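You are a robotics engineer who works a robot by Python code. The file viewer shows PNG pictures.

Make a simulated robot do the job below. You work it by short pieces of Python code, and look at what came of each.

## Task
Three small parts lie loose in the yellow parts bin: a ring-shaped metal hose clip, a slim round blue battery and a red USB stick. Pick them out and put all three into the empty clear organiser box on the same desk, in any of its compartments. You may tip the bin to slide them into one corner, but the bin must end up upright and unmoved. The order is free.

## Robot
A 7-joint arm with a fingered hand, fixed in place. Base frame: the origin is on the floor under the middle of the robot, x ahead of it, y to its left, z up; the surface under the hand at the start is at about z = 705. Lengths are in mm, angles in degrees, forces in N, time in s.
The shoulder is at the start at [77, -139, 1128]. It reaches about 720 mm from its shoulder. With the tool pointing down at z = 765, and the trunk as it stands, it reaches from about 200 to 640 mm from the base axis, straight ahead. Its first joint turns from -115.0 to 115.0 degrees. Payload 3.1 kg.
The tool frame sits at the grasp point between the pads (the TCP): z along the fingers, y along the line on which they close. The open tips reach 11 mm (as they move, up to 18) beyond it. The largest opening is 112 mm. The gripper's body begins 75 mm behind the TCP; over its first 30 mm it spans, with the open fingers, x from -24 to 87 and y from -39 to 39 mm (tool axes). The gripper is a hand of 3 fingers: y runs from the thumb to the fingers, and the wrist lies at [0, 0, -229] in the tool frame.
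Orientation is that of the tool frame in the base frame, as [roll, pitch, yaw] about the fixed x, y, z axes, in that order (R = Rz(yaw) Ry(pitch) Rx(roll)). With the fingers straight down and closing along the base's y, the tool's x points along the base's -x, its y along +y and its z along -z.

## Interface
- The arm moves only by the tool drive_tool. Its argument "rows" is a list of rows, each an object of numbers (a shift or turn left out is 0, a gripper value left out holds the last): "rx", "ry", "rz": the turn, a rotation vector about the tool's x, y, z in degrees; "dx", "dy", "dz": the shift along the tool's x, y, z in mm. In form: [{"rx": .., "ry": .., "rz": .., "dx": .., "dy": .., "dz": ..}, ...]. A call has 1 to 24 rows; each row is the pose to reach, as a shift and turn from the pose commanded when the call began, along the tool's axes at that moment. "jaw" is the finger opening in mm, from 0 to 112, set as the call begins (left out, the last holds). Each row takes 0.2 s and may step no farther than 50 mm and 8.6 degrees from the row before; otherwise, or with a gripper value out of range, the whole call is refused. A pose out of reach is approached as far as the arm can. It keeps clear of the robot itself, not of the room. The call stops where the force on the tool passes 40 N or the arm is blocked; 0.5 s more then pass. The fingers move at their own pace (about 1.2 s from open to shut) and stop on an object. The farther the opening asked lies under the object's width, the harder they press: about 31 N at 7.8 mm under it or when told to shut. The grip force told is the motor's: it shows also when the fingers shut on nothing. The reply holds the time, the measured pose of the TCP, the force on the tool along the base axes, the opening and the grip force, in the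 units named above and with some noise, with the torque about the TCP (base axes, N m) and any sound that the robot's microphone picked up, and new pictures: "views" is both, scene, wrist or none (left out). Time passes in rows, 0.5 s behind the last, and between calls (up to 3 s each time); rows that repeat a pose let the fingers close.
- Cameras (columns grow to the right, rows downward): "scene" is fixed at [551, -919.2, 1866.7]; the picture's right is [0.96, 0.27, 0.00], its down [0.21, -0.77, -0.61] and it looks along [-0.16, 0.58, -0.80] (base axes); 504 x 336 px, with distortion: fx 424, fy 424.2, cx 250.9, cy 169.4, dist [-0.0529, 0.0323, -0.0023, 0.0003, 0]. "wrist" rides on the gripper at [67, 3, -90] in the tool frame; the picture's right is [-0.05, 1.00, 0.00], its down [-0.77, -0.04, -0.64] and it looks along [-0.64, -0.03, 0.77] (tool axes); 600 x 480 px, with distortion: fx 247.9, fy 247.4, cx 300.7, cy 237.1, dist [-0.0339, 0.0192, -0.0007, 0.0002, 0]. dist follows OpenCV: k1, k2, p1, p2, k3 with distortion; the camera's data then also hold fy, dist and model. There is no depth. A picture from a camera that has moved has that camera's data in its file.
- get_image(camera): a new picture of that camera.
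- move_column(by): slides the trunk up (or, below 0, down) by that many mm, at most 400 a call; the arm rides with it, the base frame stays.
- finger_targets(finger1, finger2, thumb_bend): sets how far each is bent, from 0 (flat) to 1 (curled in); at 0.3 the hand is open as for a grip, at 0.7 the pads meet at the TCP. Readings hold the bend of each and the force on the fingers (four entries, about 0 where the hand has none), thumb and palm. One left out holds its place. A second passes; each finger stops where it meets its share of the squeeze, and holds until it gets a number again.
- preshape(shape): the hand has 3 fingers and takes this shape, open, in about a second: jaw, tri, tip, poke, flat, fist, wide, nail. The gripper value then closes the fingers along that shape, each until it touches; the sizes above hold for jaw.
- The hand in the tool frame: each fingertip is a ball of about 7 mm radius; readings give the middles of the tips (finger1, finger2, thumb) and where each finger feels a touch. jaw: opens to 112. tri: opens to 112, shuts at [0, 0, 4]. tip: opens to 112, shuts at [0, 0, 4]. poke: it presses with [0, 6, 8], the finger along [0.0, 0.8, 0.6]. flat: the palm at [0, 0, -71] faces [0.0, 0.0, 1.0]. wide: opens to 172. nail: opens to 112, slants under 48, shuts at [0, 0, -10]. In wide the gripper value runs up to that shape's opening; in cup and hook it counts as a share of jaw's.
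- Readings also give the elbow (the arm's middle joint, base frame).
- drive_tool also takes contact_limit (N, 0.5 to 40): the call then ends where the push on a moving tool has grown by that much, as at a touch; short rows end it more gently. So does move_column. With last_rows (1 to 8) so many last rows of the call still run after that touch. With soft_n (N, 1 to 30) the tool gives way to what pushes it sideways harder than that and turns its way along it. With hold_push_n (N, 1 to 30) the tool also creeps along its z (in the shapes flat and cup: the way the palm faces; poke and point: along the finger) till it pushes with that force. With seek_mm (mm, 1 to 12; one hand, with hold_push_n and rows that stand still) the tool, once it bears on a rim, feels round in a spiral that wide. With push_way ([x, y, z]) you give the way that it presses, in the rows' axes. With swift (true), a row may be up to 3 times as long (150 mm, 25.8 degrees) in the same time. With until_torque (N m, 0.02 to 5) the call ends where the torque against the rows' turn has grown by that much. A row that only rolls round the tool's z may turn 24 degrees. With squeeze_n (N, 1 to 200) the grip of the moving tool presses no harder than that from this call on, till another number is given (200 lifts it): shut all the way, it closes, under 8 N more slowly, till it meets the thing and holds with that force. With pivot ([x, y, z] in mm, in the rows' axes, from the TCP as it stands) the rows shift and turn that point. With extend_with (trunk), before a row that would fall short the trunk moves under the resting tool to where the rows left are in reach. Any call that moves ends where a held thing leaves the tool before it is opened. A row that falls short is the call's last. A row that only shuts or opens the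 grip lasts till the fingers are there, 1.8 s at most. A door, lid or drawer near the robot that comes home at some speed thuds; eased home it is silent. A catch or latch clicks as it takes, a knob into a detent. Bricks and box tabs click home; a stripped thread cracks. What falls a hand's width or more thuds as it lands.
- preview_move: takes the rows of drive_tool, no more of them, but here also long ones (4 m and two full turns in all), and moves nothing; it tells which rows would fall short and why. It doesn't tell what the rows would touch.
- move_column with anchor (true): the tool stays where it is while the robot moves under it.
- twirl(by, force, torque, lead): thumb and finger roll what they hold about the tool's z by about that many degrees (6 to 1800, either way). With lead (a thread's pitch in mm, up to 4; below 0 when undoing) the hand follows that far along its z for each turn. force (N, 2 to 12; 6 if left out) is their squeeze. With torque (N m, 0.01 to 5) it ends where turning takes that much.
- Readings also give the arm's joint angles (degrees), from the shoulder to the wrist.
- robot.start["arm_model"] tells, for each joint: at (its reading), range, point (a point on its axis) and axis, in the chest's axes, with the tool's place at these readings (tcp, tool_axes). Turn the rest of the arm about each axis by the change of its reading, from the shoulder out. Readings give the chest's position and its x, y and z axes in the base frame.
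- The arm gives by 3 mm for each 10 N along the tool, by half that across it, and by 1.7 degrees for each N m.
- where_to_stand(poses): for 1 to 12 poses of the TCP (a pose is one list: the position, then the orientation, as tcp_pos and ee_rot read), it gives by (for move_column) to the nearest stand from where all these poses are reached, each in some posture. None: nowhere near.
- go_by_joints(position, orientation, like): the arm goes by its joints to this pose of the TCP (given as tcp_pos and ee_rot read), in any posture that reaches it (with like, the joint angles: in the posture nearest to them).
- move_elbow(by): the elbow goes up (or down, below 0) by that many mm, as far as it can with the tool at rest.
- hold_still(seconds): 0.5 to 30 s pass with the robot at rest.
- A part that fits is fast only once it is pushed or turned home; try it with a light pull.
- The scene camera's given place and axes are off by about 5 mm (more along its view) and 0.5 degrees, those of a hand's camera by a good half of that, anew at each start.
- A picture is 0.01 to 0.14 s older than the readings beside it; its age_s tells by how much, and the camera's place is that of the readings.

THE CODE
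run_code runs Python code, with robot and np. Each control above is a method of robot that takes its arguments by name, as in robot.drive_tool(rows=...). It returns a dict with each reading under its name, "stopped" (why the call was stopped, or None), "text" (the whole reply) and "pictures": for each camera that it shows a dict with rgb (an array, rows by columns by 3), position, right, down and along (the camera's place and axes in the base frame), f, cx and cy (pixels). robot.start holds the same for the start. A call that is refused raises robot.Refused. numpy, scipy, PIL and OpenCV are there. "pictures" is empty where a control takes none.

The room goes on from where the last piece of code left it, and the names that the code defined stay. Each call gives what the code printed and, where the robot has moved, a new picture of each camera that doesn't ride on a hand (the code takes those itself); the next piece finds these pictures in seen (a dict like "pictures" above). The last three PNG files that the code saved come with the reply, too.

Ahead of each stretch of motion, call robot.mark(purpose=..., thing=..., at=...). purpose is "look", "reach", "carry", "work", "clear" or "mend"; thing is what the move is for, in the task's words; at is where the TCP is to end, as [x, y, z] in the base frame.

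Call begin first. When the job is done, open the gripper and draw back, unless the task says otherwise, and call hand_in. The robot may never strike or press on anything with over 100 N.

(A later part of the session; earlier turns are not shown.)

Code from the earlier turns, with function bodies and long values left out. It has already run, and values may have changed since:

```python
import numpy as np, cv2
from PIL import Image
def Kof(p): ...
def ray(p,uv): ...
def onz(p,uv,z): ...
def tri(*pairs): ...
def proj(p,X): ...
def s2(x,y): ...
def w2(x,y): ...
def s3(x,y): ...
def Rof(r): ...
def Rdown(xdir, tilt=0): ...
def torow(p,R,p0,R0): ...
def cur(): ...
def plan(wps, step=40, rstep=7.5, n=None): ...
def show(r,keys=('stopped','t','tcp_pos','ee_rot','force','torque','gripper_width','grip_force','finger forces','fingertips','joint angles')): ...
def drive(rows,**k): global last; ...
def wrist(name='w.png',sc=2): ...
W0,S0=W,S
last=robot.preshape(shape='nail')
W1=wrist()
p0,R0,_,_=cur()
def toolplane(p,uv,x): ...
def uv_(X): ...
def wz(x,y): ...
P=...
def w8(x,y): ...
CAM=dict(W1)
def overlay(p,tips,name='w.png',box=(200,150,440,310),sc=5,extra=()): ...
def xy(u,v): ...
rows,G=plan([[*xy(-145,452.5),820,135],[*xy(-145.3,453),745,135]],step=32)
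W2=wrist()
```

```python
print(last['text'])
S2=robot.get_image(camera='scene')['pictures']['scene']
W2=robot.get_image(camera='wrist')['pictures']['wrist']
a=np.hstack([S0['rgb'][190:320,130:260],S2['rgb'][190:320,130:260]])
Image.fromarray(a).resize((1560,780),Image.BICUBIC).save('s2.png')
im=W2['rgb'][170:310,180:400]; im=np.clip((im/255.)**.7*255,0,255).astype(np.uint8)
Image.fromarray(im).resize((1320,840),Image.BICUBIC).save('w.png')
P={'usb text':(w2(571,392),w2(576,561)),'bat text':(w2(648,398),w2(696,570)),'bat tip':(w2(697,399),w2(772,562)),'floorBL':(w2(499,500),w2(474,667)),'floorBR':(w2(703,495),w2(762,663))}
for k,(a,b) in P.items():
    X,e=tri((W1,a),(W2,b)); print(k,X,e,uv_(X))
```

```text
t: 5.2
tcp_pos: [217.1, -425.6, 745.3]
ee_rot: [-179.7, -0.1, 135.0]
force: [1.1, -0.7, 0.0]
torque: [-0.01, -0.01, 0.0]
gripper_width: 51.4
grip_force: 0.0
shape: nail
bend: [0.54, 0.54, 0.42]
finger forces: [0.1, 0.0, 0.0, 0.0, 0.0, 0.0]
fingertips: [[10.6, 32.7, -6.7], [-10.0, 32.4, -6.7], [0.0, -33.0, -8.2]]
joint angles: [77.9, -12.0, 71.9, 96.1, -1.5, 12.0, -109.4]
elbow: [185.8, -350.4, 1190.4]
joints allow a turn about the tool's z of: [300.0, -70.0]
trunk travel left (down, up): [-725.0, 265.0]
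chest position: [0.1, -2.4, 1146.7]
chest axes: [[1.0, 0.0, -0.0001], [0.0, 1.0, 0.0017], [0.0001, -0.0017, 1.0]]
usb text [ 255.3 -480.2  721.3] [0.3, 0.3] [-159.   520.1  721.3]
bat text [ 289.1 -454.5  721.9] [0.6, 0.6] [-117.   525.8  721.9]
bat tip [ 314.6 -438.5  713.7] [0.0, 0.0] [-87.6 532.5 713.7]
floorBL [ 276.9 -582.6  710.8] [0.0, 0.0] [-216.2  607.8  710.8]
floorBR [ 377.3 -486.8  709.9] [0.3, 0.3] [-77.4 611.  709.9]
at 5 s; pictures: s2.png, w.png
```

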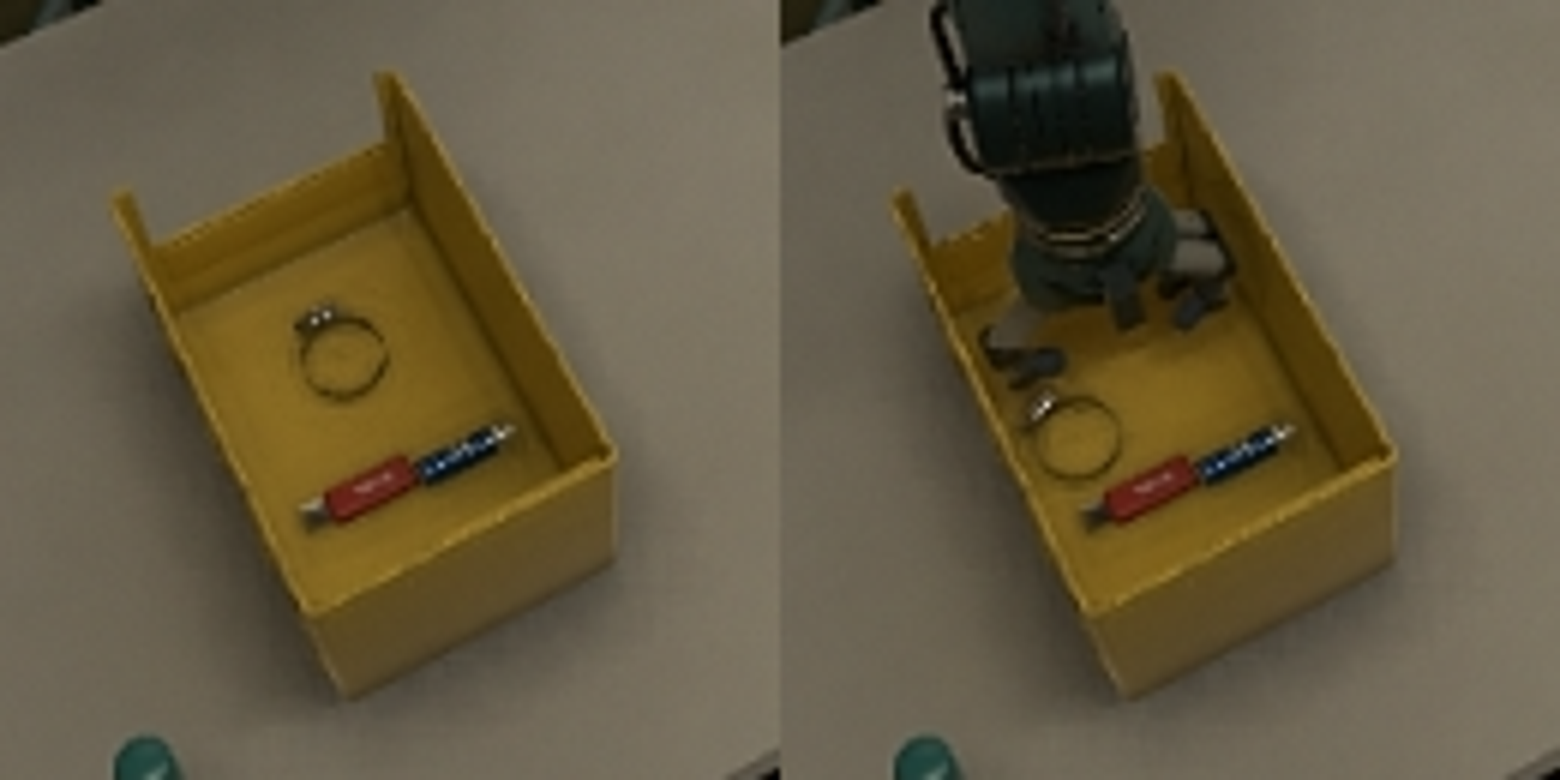

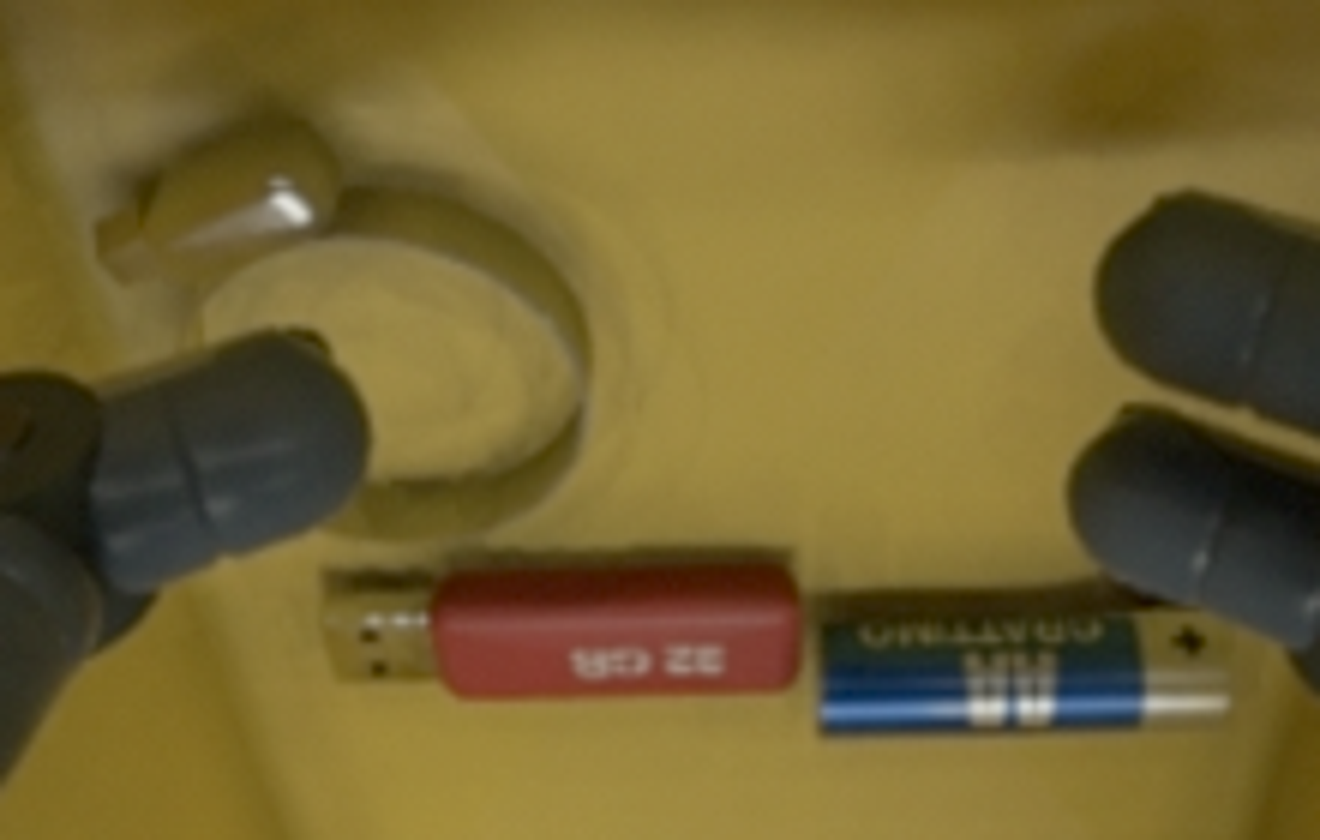

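```python
def w6(x,y): return (180+(x+.5)/6-.5,170+(y+.5)/6-.5)
def fitc(P):
    A=np.c_[2*P[:,:2],np.ones(len(P))]; s=np.linalg.lstsq(A,(P[:,:2]**2).sum(1),rcond=None)[0]; return s[:2].round(1),round(float(np.sqrt(s[2]+s[0]**2+s[1]**2)),1)
top=[(205,315),(260,262),(370,235),(470,265),(545,325),(583,390),(570,460),(510,520),(420,541),(340,533)]
for z in (716,718,720,722):
    print(z,fitc(np.array([uv_(onz(W2,w6(*q),z)) for q in top])))
bot=[(350,188),(420,190),(500,225),(560,290),(585,360),(545,430),(480,470),(400,485)]
for z in (706,708,710): print('bot',z,fitc(np.array([uv_(onz(W2,w6(*q),z)) for q in bot])))
print('housing',[uv_(onz(W2,w6(*q),715)) for q in [(97,235),(120,282),(150,180),(290,118),(340,175),(320,235)]])
print('usb top',[uv_(onz(W2,w6(*q),718)) for q in [(435,605),(798,595),(450,697),(798,688)]],'plug',[uv_(onz(W2,w6(*q),715)) for q in [(325,600),(340,682)]])
print('bat',[uv_(onz(W2,w6(*q),715.5)) for q in [(820,595),(820,735),(1100,585),(1100,730),(1235,660)]])
print('floor edge L',[uv_(onz(W2,w2(*q),709)) for q in [(275,110),(330,275),(372,400),(455,610)]])
print('floor edge R',[uv_(onz(W2,w2(*q),709)) for q in [(930,65),(885,230),(840,390),(775,620)]])
def sover(p,r,box,sc):
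    im=cv2.resize(p['rgb'][box[1]:box[3],box[0]:box[2]],None,fx=sc,fy=sc,interpolation=cv2.INTER_CUBIC)
    im=np.clip((im/255.)**.6*255,0,255).astype(np.uint8).copy()
    f=lambda q:(int((q[0]-box[0]+.5)*sc),int((q[1]-box[1]+.5)*sc))
    for t,c in [((0,0,0),(255,0,0)),((67,3,-90),(0,255,0)),((-67,0,-90),(0,0,255)),((0,0,-75),(255,255,0)),((0,0,-116),(255,0,255)),((0,0,-229),(0,255,255))]+[(t,(255,255,255)) for t in r['fingertips']]:
        cv2.circle(im,f(proj(p,np.array(r['tcp_pos'])+Rof(r).apply(t))[0]),4,c,-1)
    return im
Image.fromarray(np.hstack([sover(S0,robot.start,(130,90,220,200),8),sover(S2,last,(135,170,225,280),8)])).save('s2.png')
```

```text
716 (array([-184.1,  484.2]), 20.3)
718 (array([-183.4,  482.6]), 19.9)
720 (array([-182.7,  481. ]), 19.6)
722 (array([-182.1,  479.4]), 19.2)
bot 706 (array([-185.1,  484.2]), 20.2)
bot 708 (array([-184.5,  482.7]), 19.9)
bot 710 (array([-183.9,  481.2]), 19.6)
housing [array([-208.5,  463.1,  715. ]), array([-208. ,  468.6,  715. ]), array([-201.6,  457.3,  715. ]), array([-186.9,  451.4,  715. ]), array([-183.6,  457.5,  715. ]), array([-186.9,  464. ,  715. ])]
usb top [array([-183.6,  512.7,  718. ]), array([-141.9,  512.7,  718. ]), array([-184.6,  529. ,  718. ]), array([-142.2,  529. ,  718. ])] plug [array([-197.5,  514.5,  715. ]), array([-198.9,  529.3,  715. ])]
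bat [array([-139.3,  515.4,  715.5]), array([-139.5,  541.4,  715.5]), array([-106.9,  515.2,  715.5]), array([-103.8,  541.9,  715.5]), array([-88.9, 529.1, 715.5])]
floor edge L [array([-212.5,  390.9,  709. ]), array([-214.2,  424.2,  709. ]), array([-215.7,  460.3,  709. ]), array([-215.4,  564.1,  709. ])]
floor edge R [array([-79.7, 389.9, 709. ]), array([-79. , 419.9, 709. ]), array([-78.7, 462.9, 709. ]), array([-77.4, 577. , 709. ])]
at 5 s; pictures: s2.png
```

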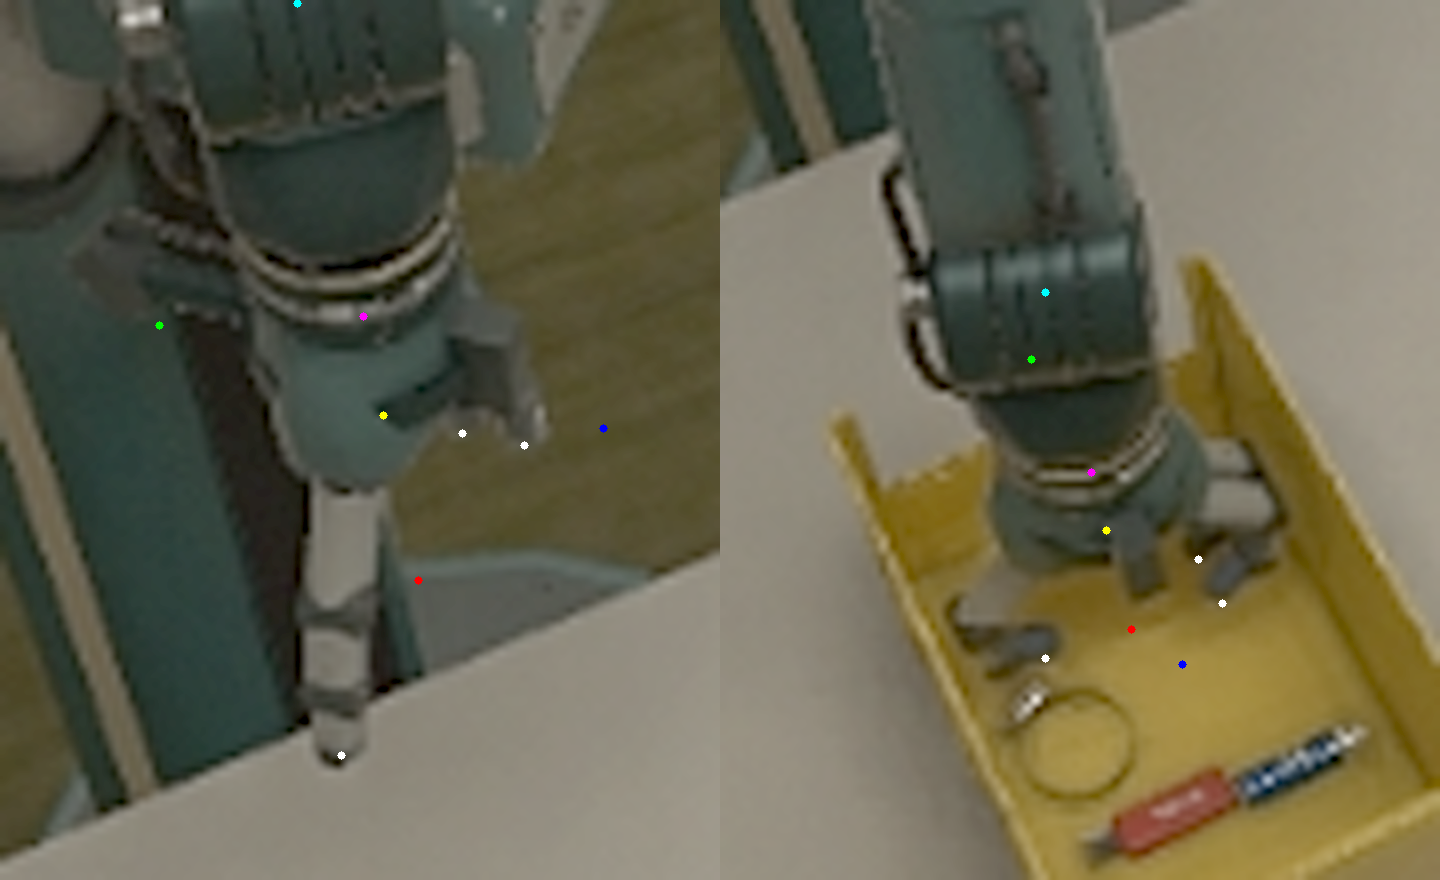

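```python
robot.mark(purpose='reach',thing='hose clip',at=[*xy(-150,482),706])
rows,G=plan([[*xy(-149.5,476),736,135],[*xy(-149.5,481.5),720,135]],step=16); print(G.round())
drive(rows,jaw=42)
W3=wrist()
print(uv_(last['tcp_pos']), W3['position'])
overlay(W3,last['fingertips'],name='w2.png',box=(180,150,420,320))
```

```text
[[ 222. -431.  744.  135.    0.]
 [ 230. -441.  738.  135.    0.]
 [ 234. -446.  725.  135.    0.]
 [ 235. -446.  720.  135.    0.]]
{'stopped': None, 't': 6.5, 'tcp_pos': [237.0, -447.0, 720.9], 'ee_rot': [179.8, -0.2, 135.0], 'force': [-0.2, -1.4, 0.7], 'torque': [0.0, 0.02, 0.02], 'gripper_width': 42.3, 'grip_force': 0.1, 'finger forces': [0.0, 0.1, 0.0, 0.0, 0.0, 0.1], 'fingertips': [[9.7, 27.7, -9.9], [-10.4, 27.8, -9.8], [-0.1, -27.7, -10.6]], 'joint angles': [76.0, -10.7, 80.2, 81.4, 0.4, 18.5, -110.7]}
["joints allow a turn about the tool's z of: [300.0, -70.0]"]
[-148.5  483.7  720.9] [ 191.2 -397.4  810.3]
at 6 s; pictures: scene, w.png, w2.png
```

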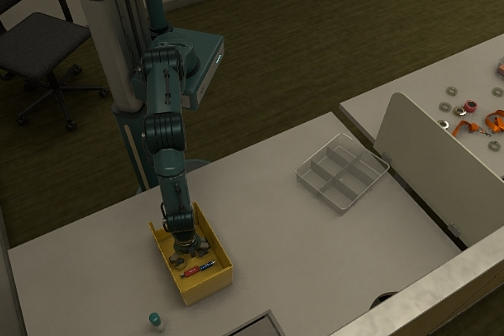

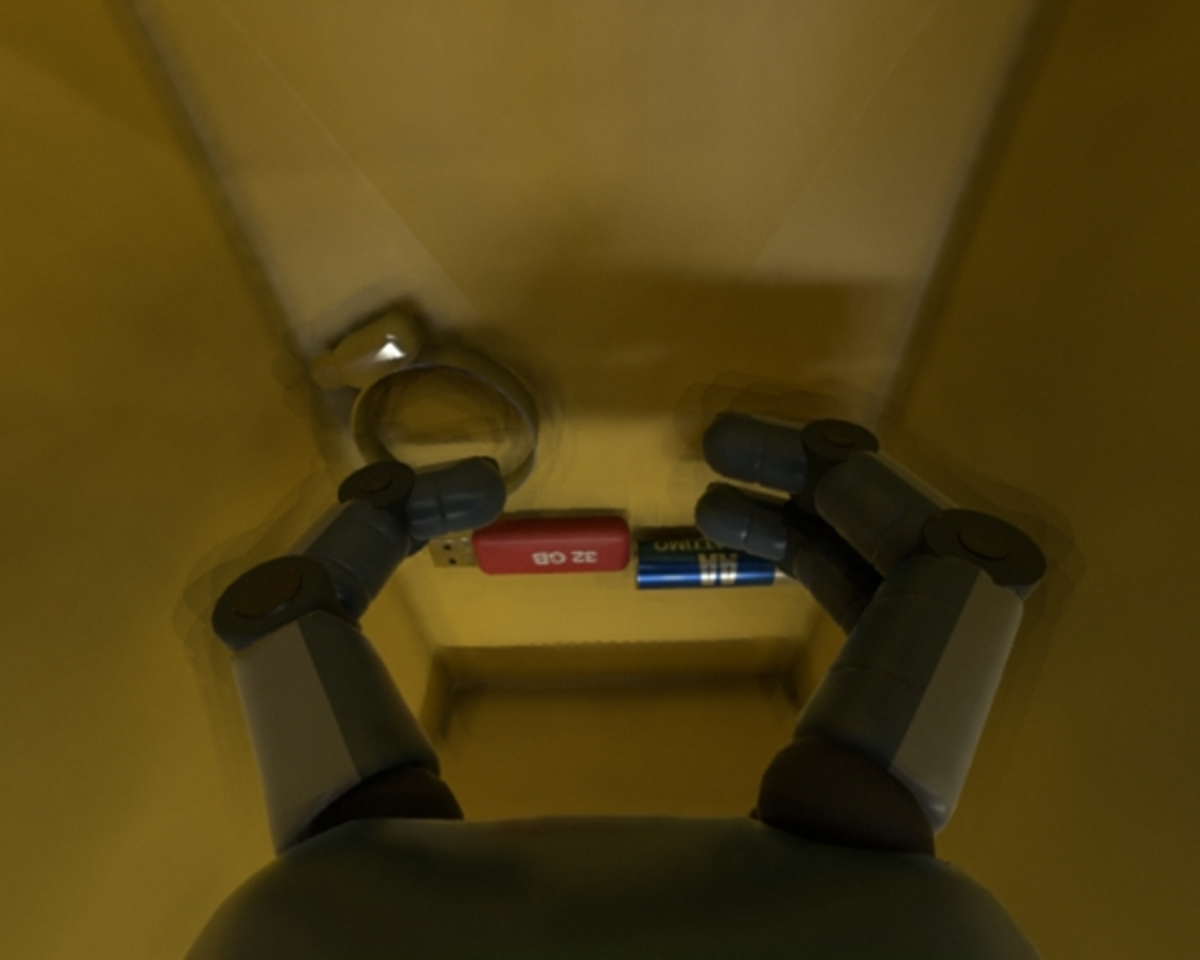

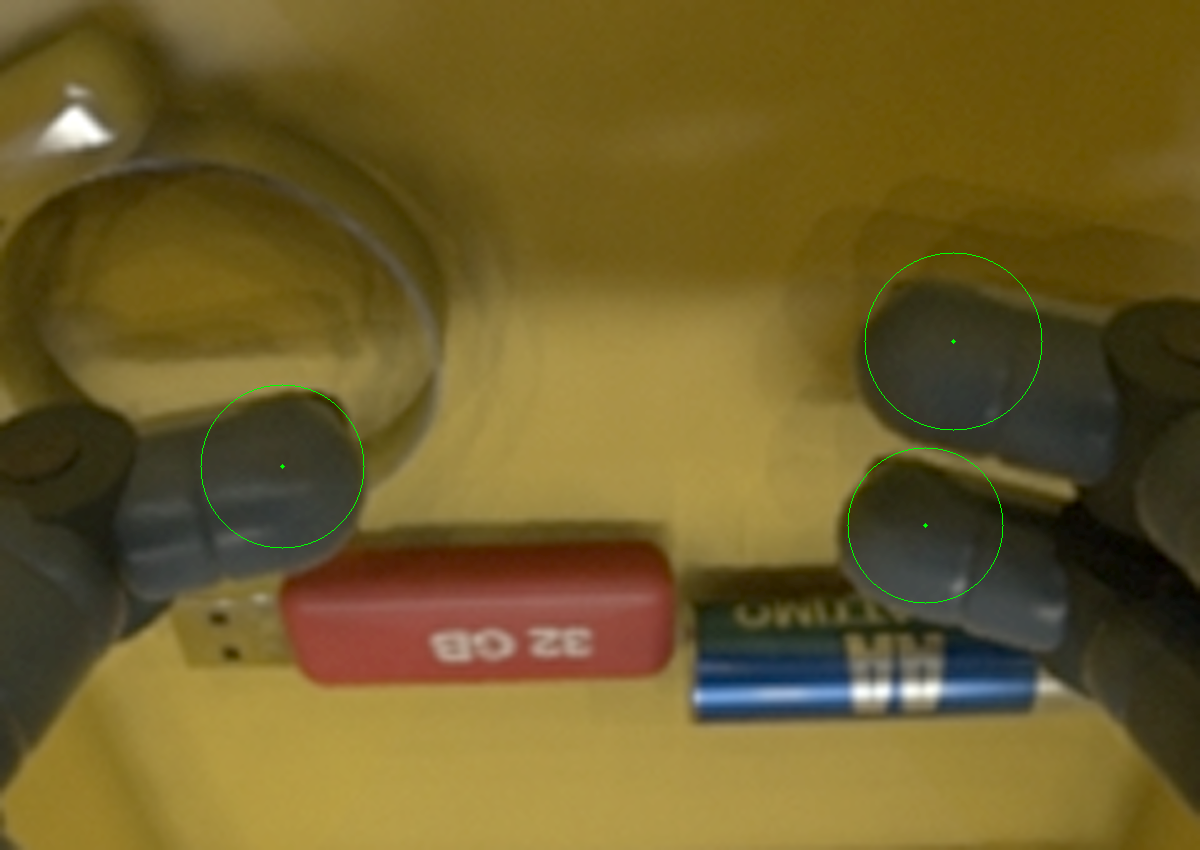

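```python
def w5(x,y): return (180+(x+.5)/5-.5,150+(y+.5)/5-.5)
top=[(5,250),(70,185),(170,162),(270,180),(360,235),(420,305),(440,370),(420,440),(375,485)]
for z in (716,718,720): print(z,fitc(np.array([uv_(onz(W3,w5(*q),z)) for q in top])))
p0,R0,_,_=cur()
print([uv_(p0+R0.apply(t)) for t in last['fingertips']], uv_(W3['position']-R0.apply([67,3,-90])))
for k,(a,b) in {'hole1':(w6(370,636),w5(220,618)),'hole2':(w6(379,667),w5(232,653)),'B':(w6(582,665),w5(448,647))}.items():
    X,e=tri((W2,a),(W3,b)); print(k,uv_(X),e)
```

```text
716 (array([-185. ,  482.4]), 20.4)
718 (array([-184.2,  481.1]), 20.0)
720 (array([-183.3,  479.6]), 19.6)
[array([-120.8,  474. ,  730.9]), array([-120.7,  494.1,  730.8]), array([-176.2,  483.8,  731.4])] [-148.5  482.9  720.1]
hole1 [-187.7  505.3  728.3] [0.7, 0.7]
hole2 [-188.4  512.2  726.8] [0.6, 0.6]
B [-163.3  498.7  738.9] [0.7, 0.7]
at 6 s; pictures: none, as the robot has not moved
```

```python
p0,R0,_,_=cur()
rows=[torow([*xy(-149.5,482.5),z],R0,p0,R0) for z in (716,712,709,706,704,702,700)]
drive(rows,contact_limit=3)
W4=wrist(); print(uv_(last['tcp_pos']))
```

```text
{'stopped': "stopped in row 6: the force on the tool changed by as much as was asked; the commanded pose now lies on the row's line, as far along as the tool got", 't': 8.1, 'tcp_pos': [233.5, -445.1, 704.9], 'ee_rot': [179.7, 0.0, 135.0], 'force': [0.6, 0.1, -0.6], 'torque': [0.01, 0.01, -0.01], 'gripper_width': 42.1, 'grip_force': 0.2, 'finger forces': [0.0, 0.1, 0.1, 0.0, 0.1, 0.1], 'fingertips': [[9.7, 27.7, -9.9], [-10.4, 27.8, -9.8], [0.6, -28.4, -11.2]], 'joint angles': [76.0, -10.3, 83.4, 78.7, 0.6, 17.9, -111.4]}
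["joints allow a turn about the tool's z of: [300.0, -70.0]", "stopped in row 6: the force on the tool changed by as much as was asked; the commanded pose now lies on the row's line, as far along as the tool got"]
[-149.6  479.8  704.9]
at 8 s; pictures: scene, w.png
```

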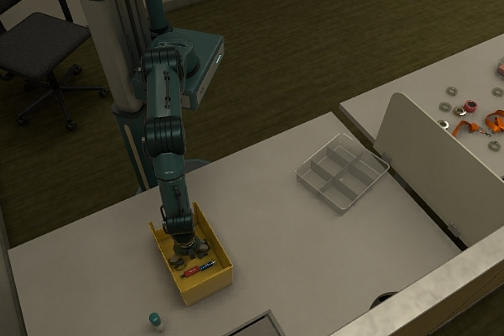

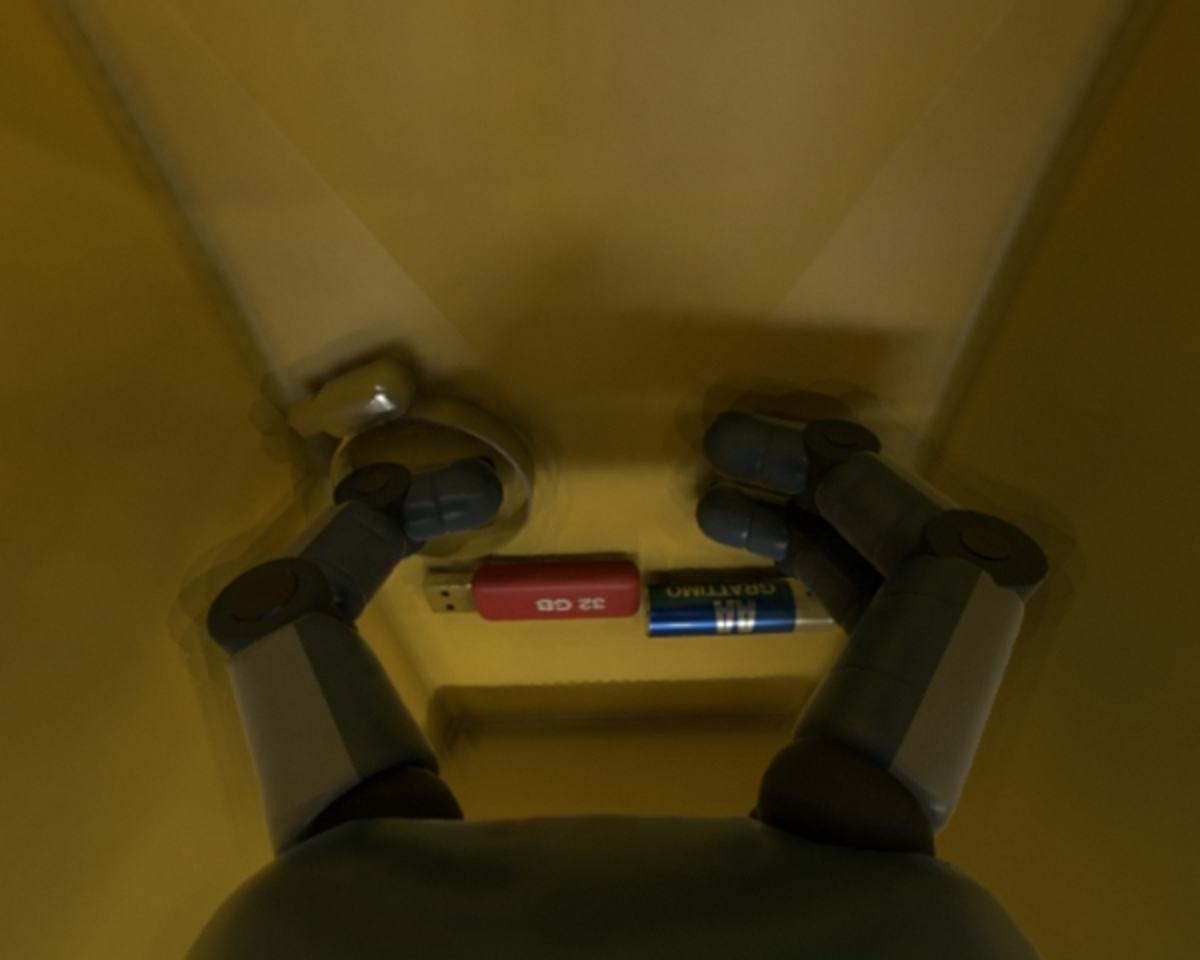

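```python
drive([dict(dz=0)]*8,jaw=0,squeeze_n=6,hold_push_n=2.5)
W5=wrist(); print(uv_(last['tcp_pos'])); print(last['text'])
overlay(W5,last['fingertips'],name='w2.png',box=(180,150,420,320))
```

```text
{'stopped': None, 't': 12.0, 'tcp_pos': [233.4, -446.2, 705.5], 'ee_rot': [179.7, 0.0, 135.0], 'force': [0.2, -0.4, 2.4], 'torque': [-0.02, -0.02, 0.0], 'gripper_width': 0.0, 'grip_force': 6.4, 'finger forces': [2.3, 3.7, 0.0, 0.1, 5.5, 0.0], 'fingertips': [[9.9, 2.7, -9.7], [-9.1, 2.5, -10.1], [0.0, -8.8, -11.3]], 'joint angles': [75.9, -10.2, 83.7, 78.4, 0.6, 18.0, -111.3]}
['mean force: [0.27, -0.05, 2.29]', 'touch: [[8.9, -1.5, -8.6], [-7.7, -0.6, -6.1], [0.3, -4.3, -7.8]]', "joints allow a turn about the tool's z of: [300.0, -70.0]"]
[-150.5  480.5  705.5]
t: 12.0
tcp_pos: [233.4, -446.2, 705.5]
ee_rot: [179.7, 0.0, 135.0]
force: [0.2, -0.4, 2.4]
mean force: [0.27, -0.05, 2.29]
torque: [-0.02, -0.02, 0.0]
gripper_width: 0.0
grip_force: 6.4
shape: nail
bend: [0.77, 0.77, 0.92]
finger forces: [2.3, 3.7, 0.0, 0.1, 5.5, 0.0]
fingertips: [[9.9, 2.7, -9.7], [-9.1, 2.5, -10.1], [0.0, -8.8, -11.3]]
touch: [[8.9, -1.5, -8.6], [-7.7, -0.6, -6.1], [0.3, -4.3, -7.8]]
joint angles: [75.9, -10.2, 83.7, 78.4, 0.6, 18.0, -111.3]
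elbow: [190.5, -352.8, 1146.0]
joints allow a turn about the tool's z of: [300.0, -70.0]
trunk travel left (down, up): [-725.0, 265.0]
chest position: [0.1, -2.2, 1146.7]
chest axes: [[1.0, 0.0, -0.0001], [0.0, 1.0, 0.0016], [0.0001, -0.0016, 1.0]]
at 12 s; pictures: scene, w.png, w2.png
```

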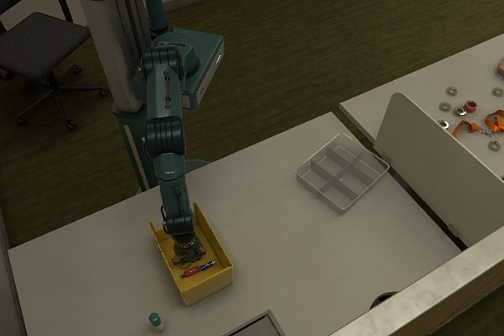

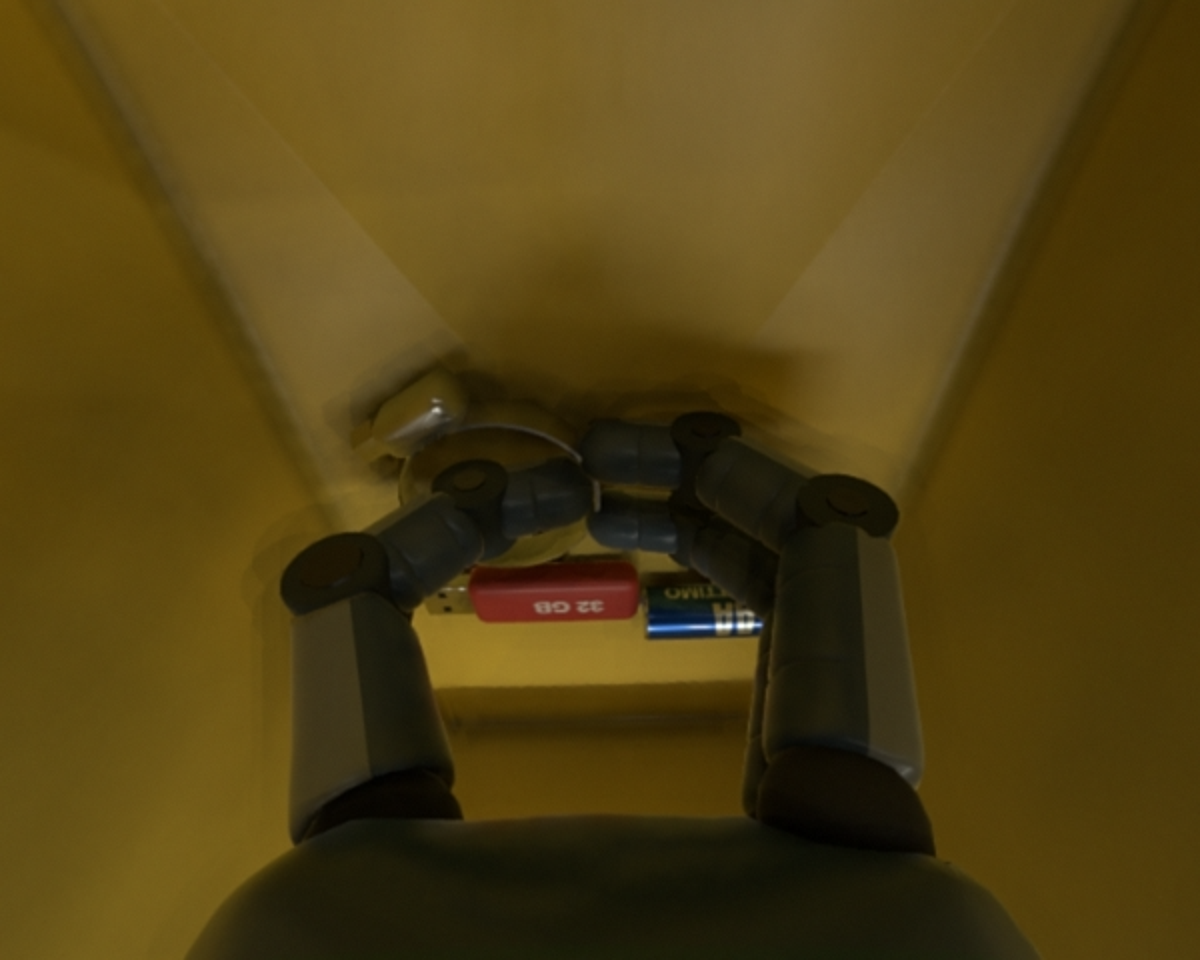

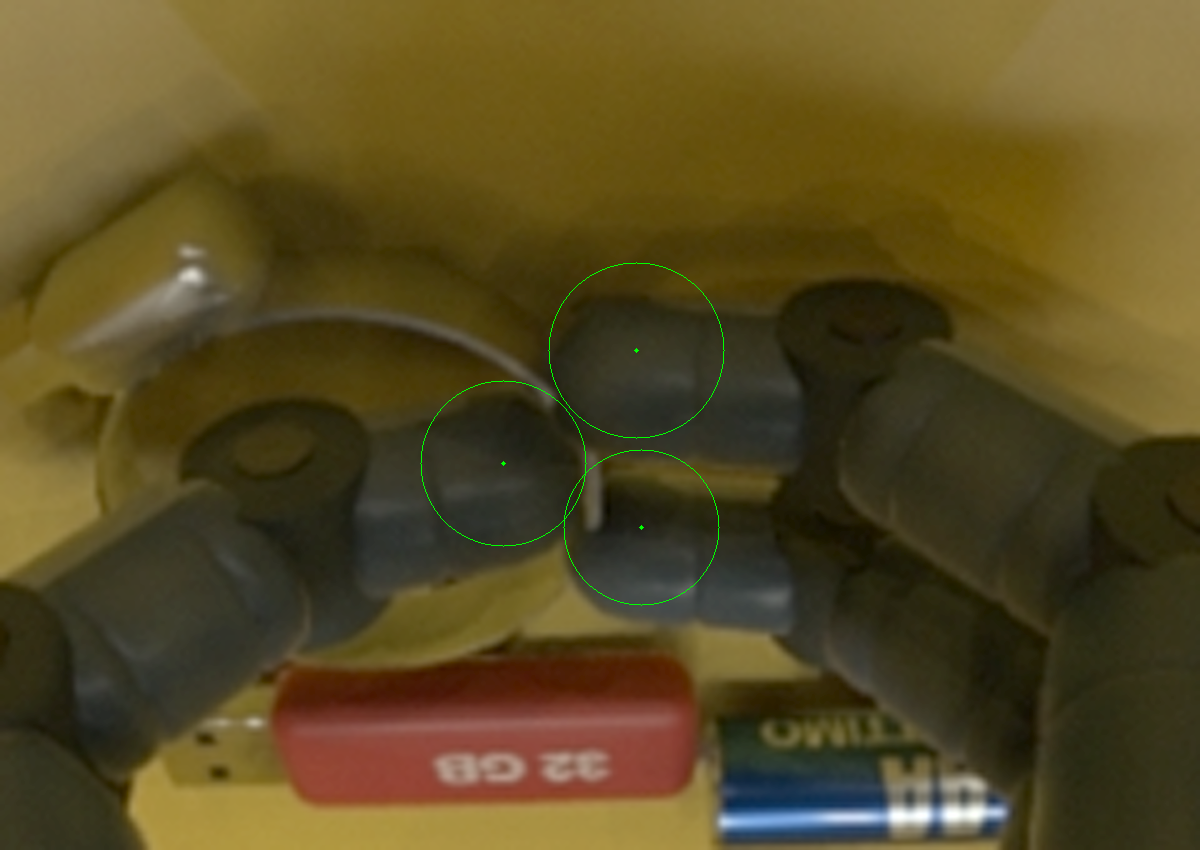

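```python
def s9(x,y): return (285+(x+.5)/9-.5,120+(y+.5)/9-.5)
print('floor T',onz(S0,s9(487,235),707),'floor L',onz(S0,s9(120,545),707),'bot B',onz(S0,s9(510,868),705))
for z in (740,750,760): print(z,[onz(S0,s9(*q),z).round()[:2] for q in [(88,462),(510,108),(952,415),(525,808)]])
print('divider',tri((S0,s9(238,362)),(S0,s9(238,362+1e-3))) if False else [onz(S0,s9(238,362),z).round() for z in (740,750,760)],onz(S0,s9(235,440),707).round())
robot.mark(purpose='carry',thing='hose clip',at=[540,-70,715])
p0,R0,_,_=cur()
rows=[torow([*xy(u,481),z],R0,p0,R0) for u,z in ((-150.5,711),(-150,719),(-149,727),(-147,737),(-146,750))]
drive(rows,squeeze_n=9)
W6=wrist(); print(uv_(last['tcp_pos']))
```

```text
floor T [590.35537922 119.67749622 707.        ] floor L [479.69289777 -69.3909764  707.        ] bot B [ 641.67541057 -169.59389913  705.        ]
740 [array([463., -60.]), array([588., 159.]), array([771.,  49.]), array([ 640., -167.])]
750 [array([463., -67.]), array([588., 149.]), array([769.,  40.]), array([ 640., -173.])]
760 [array([464., -75.]), array([588., 140.]), array([767.,  31.]), array([ 639., -180.])]
divider [array([507.,   2., 740.]), array([508.,  -6., 750.]), array([508., -14., 760.])] [512.  -9. 707.]
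{'stopped': None, 't': 13.4, 'tcp_pos': [238.2, -444.0, 751.0], 'ee_rot': [179.8, 0.0, 135.0], 'force': [0.7, -0.3, -0.1], 'torque': [0.04, -0.01, 0.04], 'gripper_width': 0.0, 'grip_force': 8.4, 'finger forces': [3.3, 4.4, 0.0, 0.0, 7.9, 0.0], 'fingertips': [[9.6, 1.7, -9.2], [-9.1, 2.5, -10.1], [0.5, -7.9, -11.4]], 'joint angles': [76.0, -11.0, 73.1, 88.2, 0.6, 18.8, -110.6]}
['touch: [[7.8, -3.2, -9.0], [-6.2, -1.8, -5.6], [-0.9, -3.1, -7.7]]', "joints allow a turn about the tool's z of: [300.0, -70.0]"]
[-145.5  482.4  751. ]
at 13 s; pictures: scene, w.png
```

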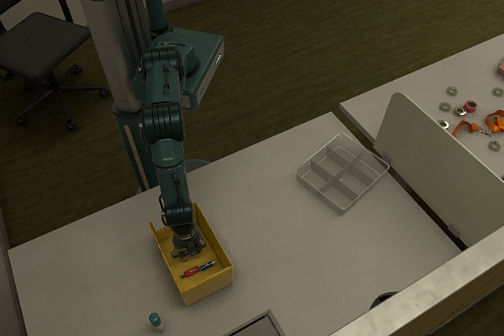

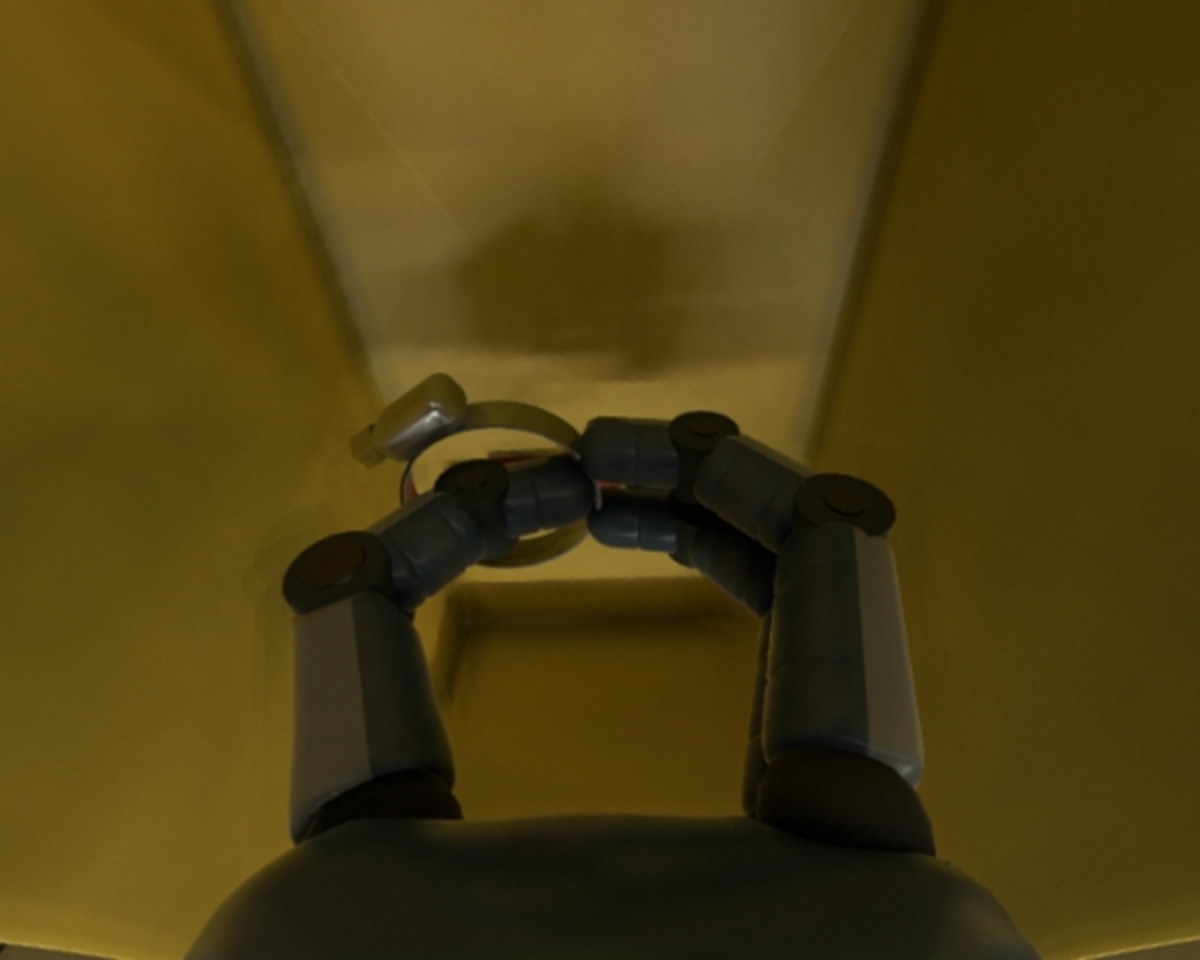

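```python
rows,G=plan([[*xy(-145,478),815,135],[*xy(-120,455),868,130],[400,-250,868,92],[538,-78,815,60]],step=40); print(G.round())
pv=robot.preview_move(rows=rows); print(pv['text'])
```

```text
[[ 237. -444.  771.  135.    0.]
 [ 235. -441.  811.  135.    0.]
 [ 236. -427.  849.  133.    0.]
 [ 239. -396.  868.  128.    0.]
 [ 263. -364.  868.  121.    0.]
 [ 294. -338.  868.  114.    0.]
 [ 326. -313.  868.  107.    0.]
 [ 357. -288.  868.  101.    0.]
 [ 388. -262.  868.   95.    0.]
 [ 415. -233.  867.   88.    0.]
 [ 442. -203.  862.   82.    0.]
 [ 467. -173.  854.   77.    0.]
 [ 491. -142.  843.   71.    0.]
 [ 514. -112.  830.   66.    0.]
 [ 530.  -89.  820.   62.    0.]
 [ 538.  -78.  815.   60.    0.]]
every row is in reach
fingertips at the last pose, as now bent (base frame): [[545.0, -69.0, 822.0], [536.0, -87.0, 822.0], [532.0, -73.0, 823.0]]
at 13 s; pictures: scene
```

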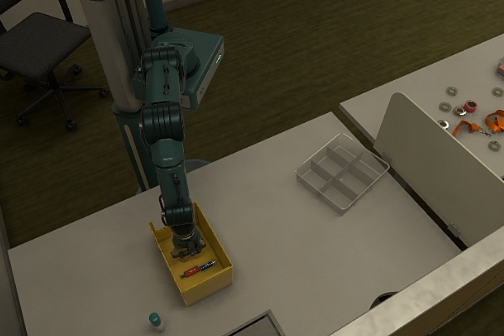

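```python
drive(rows)
W7=wrist()
S7=robot.get_image(camera='scene')['pictures']['scene']; L7=last
Image.fromarray(sover(S7,last,(260,70,400,230),6)).save('s2.png')
```

```text
{'stopped': None, 't': 17.7, 'tcp_pos': [539.9, -79.2, 808.8], 'ee_rot': [-179.8, 0.0, 60.0], 'force': [0.5, -0.5, 0.3], 'torque': [0.05, -0.01, 0.0], 'gripper_width': 0.0, 'grip_force': 8.9, 'finger forces': [3.3, 4.3, 0.0, 0.1, 7.7, 0.1], 'fingertips': [[9.6, 1.7, -9.2], [-9.1, 2.5, -10.1], [0.5, -7.9, -11.4]], 'joint angles': [15.1, -8.1, 60.9, 94.8, 0.1, 24.4, 22.9]}
['touch: [[7.4, -3.0, -8.8], [-7.3, -1.3, -6.9], [-0.5, -3.0, -8.3]]', "joints allow a turn about the tool's z of: [160.0, -200.0]"]
at 18 s; pictures: scene, w.png, s2.png
```

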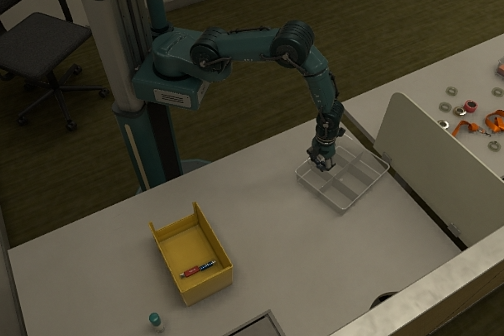

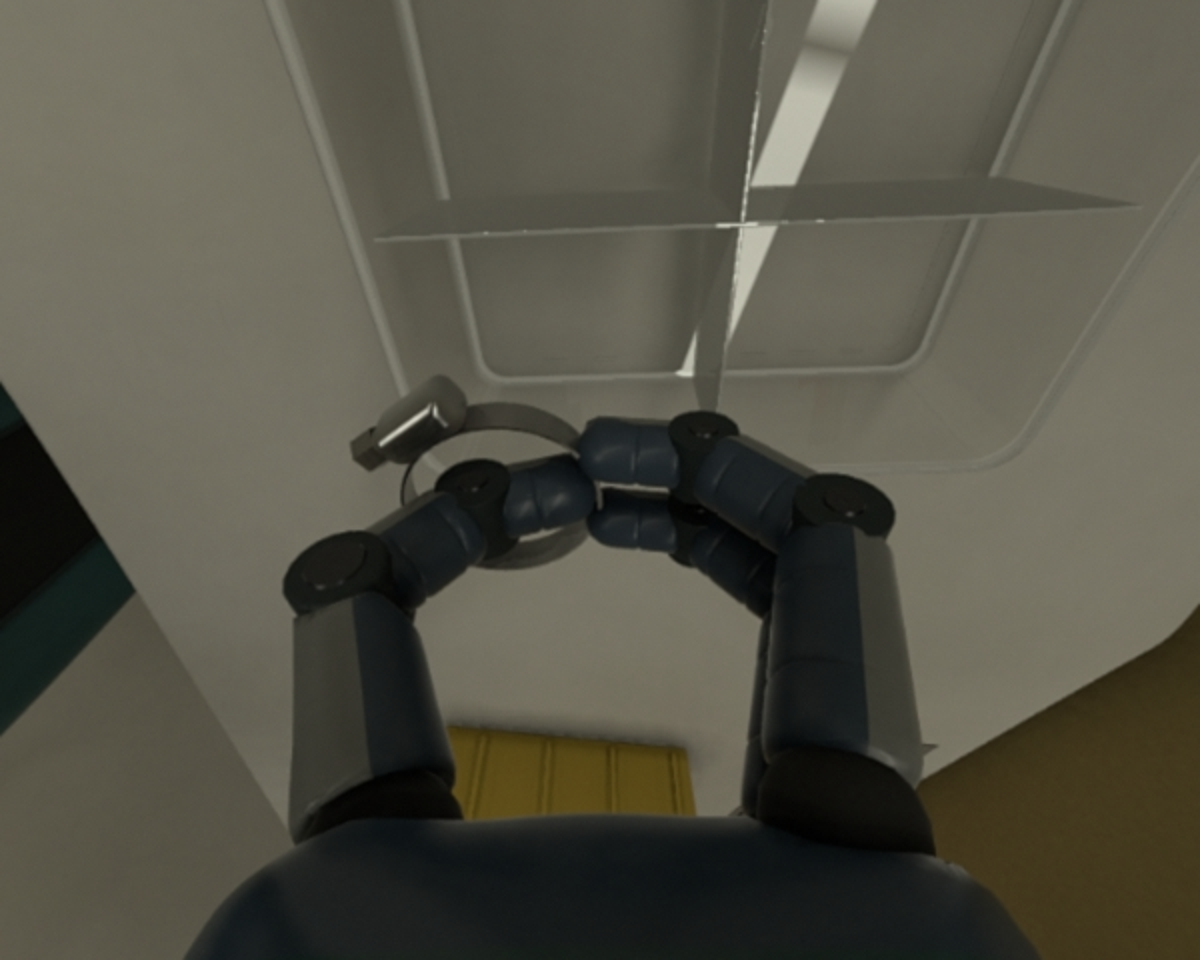

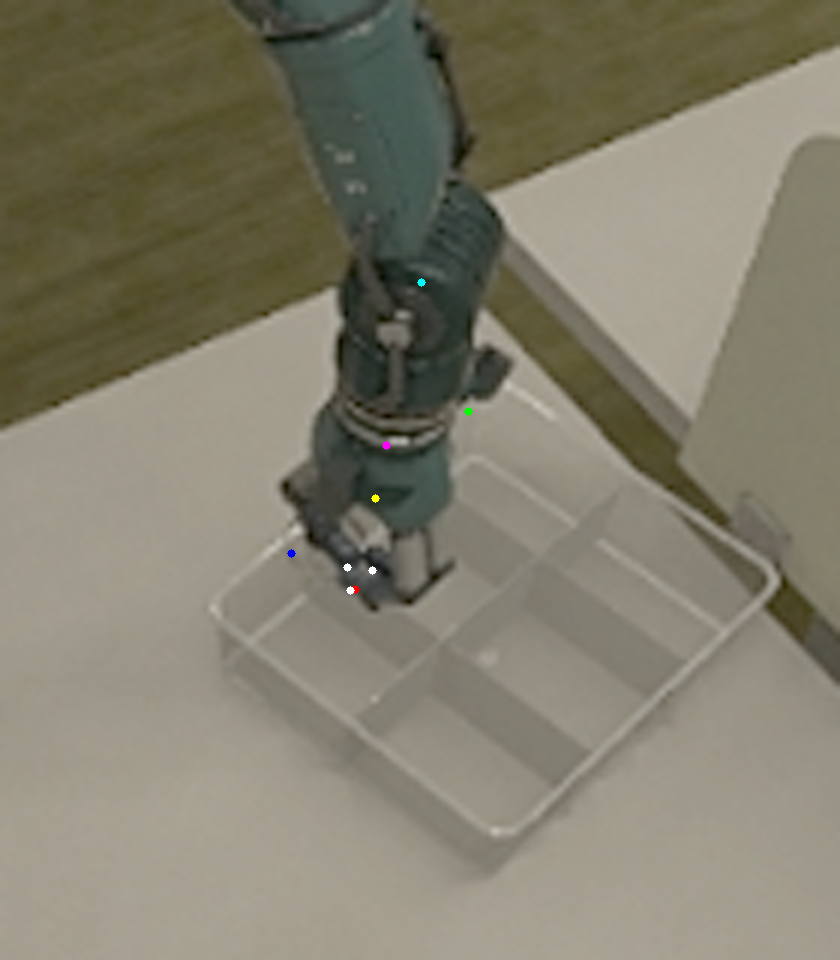

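```python
ea=np.array([np.cos(np.radians(-30)),np.sin(np.radians(-30))]); eb=np.array([np.cos(np.radians(60)),np.sin(np.radians(60))])
def ab(X): return np.array([X[:2]@ea,X[:2]@eb,X[2]]).round(1)
print('tcp',ab(np.array(last['tcp_pos'])))
for n,q in {'floorL1':(405,10),'floorL2':(478,360),'floorN1':(510,381),'floorN2':(890,370),'floorR':(940,320),'floorR2':(1065,10),'cross':(708,189),'divL':(440,199),'divR':(1005,177),'mid':(697,375)}.items(): print(n,ab(onz(W7,w2(*q),707)))
for z in (750,755,760,765):
    print(z,{n:ab(onz(W7,w2(*q),z))[:2].tolist() for n,q in {'cross':(743,224),'divL':(374,240),'divR':(1142,205),'rimL':(400,380),'rimL2':(275,5),'rimN':(900,469),'rimR':(1100,315)}.items()})
print('cross top',tri((W7,w2(743,224)),(S0,s9(440,510))), 'divL top',tri((W7,w2(374,240)),(S0,s9(238,362))))
p0,R0,_,_=cur()
def toolz(p,uv,z):
    o,d=ray(p,uv); o=R0.inv().apply(o-p0); d=R0.inv().apply(d); return (o+d*(z-o[2])/d[2]).round(1)
print([toolz(W7,w2(*q),-8) for q in [(350,445),(368,470),(440,375),(402,490),(510,565),(520,415)]])
for n,uv,x in [('f1 pip',(843,498),20),('f1 pip out',(894,515),18),('f1 dip',(703,428),19),('th pip',(335,565),10),('th pip out',(284,590),8),('th dip',(472,480),9)]:
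    print(n,toolplane(W7,w2(*uv),x))
```

```text
tcp [507.2 201.4 808.8]
floorL1 [453.9 286.  707. ]
floorL2 [452.3 176.  707. ]
floorN1 [464.3 165.3 707. ]
floorN2 [629.6 163.2 707. ]
floorR [642.8 185.1 707. ]
floorR2 [641.8 275.4 707. ]
cross [544.7 236.2 707. ]
divL [451.6 237.7 707. ]
divR [645.4 235.2 707. ]
mid [546.  164.4 707. ]
750 {'cross': [547.5, 234.5], 'divL': [443.1, 235.4], 'divR': [655.1, 233.8], 'rimL': [436.9, 190.8], 'rimL2': [437.8, 284.2], 'rimN': [620.9, 143.1], 'rimR': [662.7, 203.1]}
755 {'cross': [546.3, 235.6], 'divL': [445.3, 236.6], 'divR': [650.3, 235.0], 'rimL': [439.4, 193.4], 'rimL2': [440.3, 283.7], 'rimN': [617.2, 147.3], 'rimR': [657.6, 205.3]}
760 {'cross': [545.1, 236.8], 'divL': [447.6, 237.7], 'divR': [645.5, 236.2], 'rimL': [441.8, 196.0], 'rimL2': [442.7, 283.3], 'rimN': [613.5, 151.5], 'rimR': [652.6, 207.6]}
765 {'cross': [543.8, 238.0], 'divL': [449.8, 238.8], 'divR': [640.7, 237.4], 'rimL': [444.2, 198.6], 'rimL2': [445.1, 282.8], 'rimN': [609.8, 155.7], 'rimR': [647.5, 209.8]}
cross top (array([590.5, -65.9, 764.7]), [0.5, 0.5]) divL top (array([508.5, -18. , 764.3]), [0.1, 0.1])
[array([ 10. , -52.9,  -8. ]), array([  3.1, -51.4,  -8. ]), array([ 25.1, -29.7,  -8. ]), array([ -3. , -45.7,  -8. ]), array([-29.8, -25.7,  -8. ]), array([ 15.5, -16. ,  -8. ])]
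f1 pip [ 20.   34.4 -40.3]
f1 pip out [ 18.   41.5 -42.1]
f1 dip [ 19.   18.  -20.2]
th pip [ 10.  -42.1 -40.9]
th pip out [  8.  -49.9 -44. ]
th dip [  9.  -24.7 -19.9]
at 18 s; pictures: none, as the robot has not moved
```

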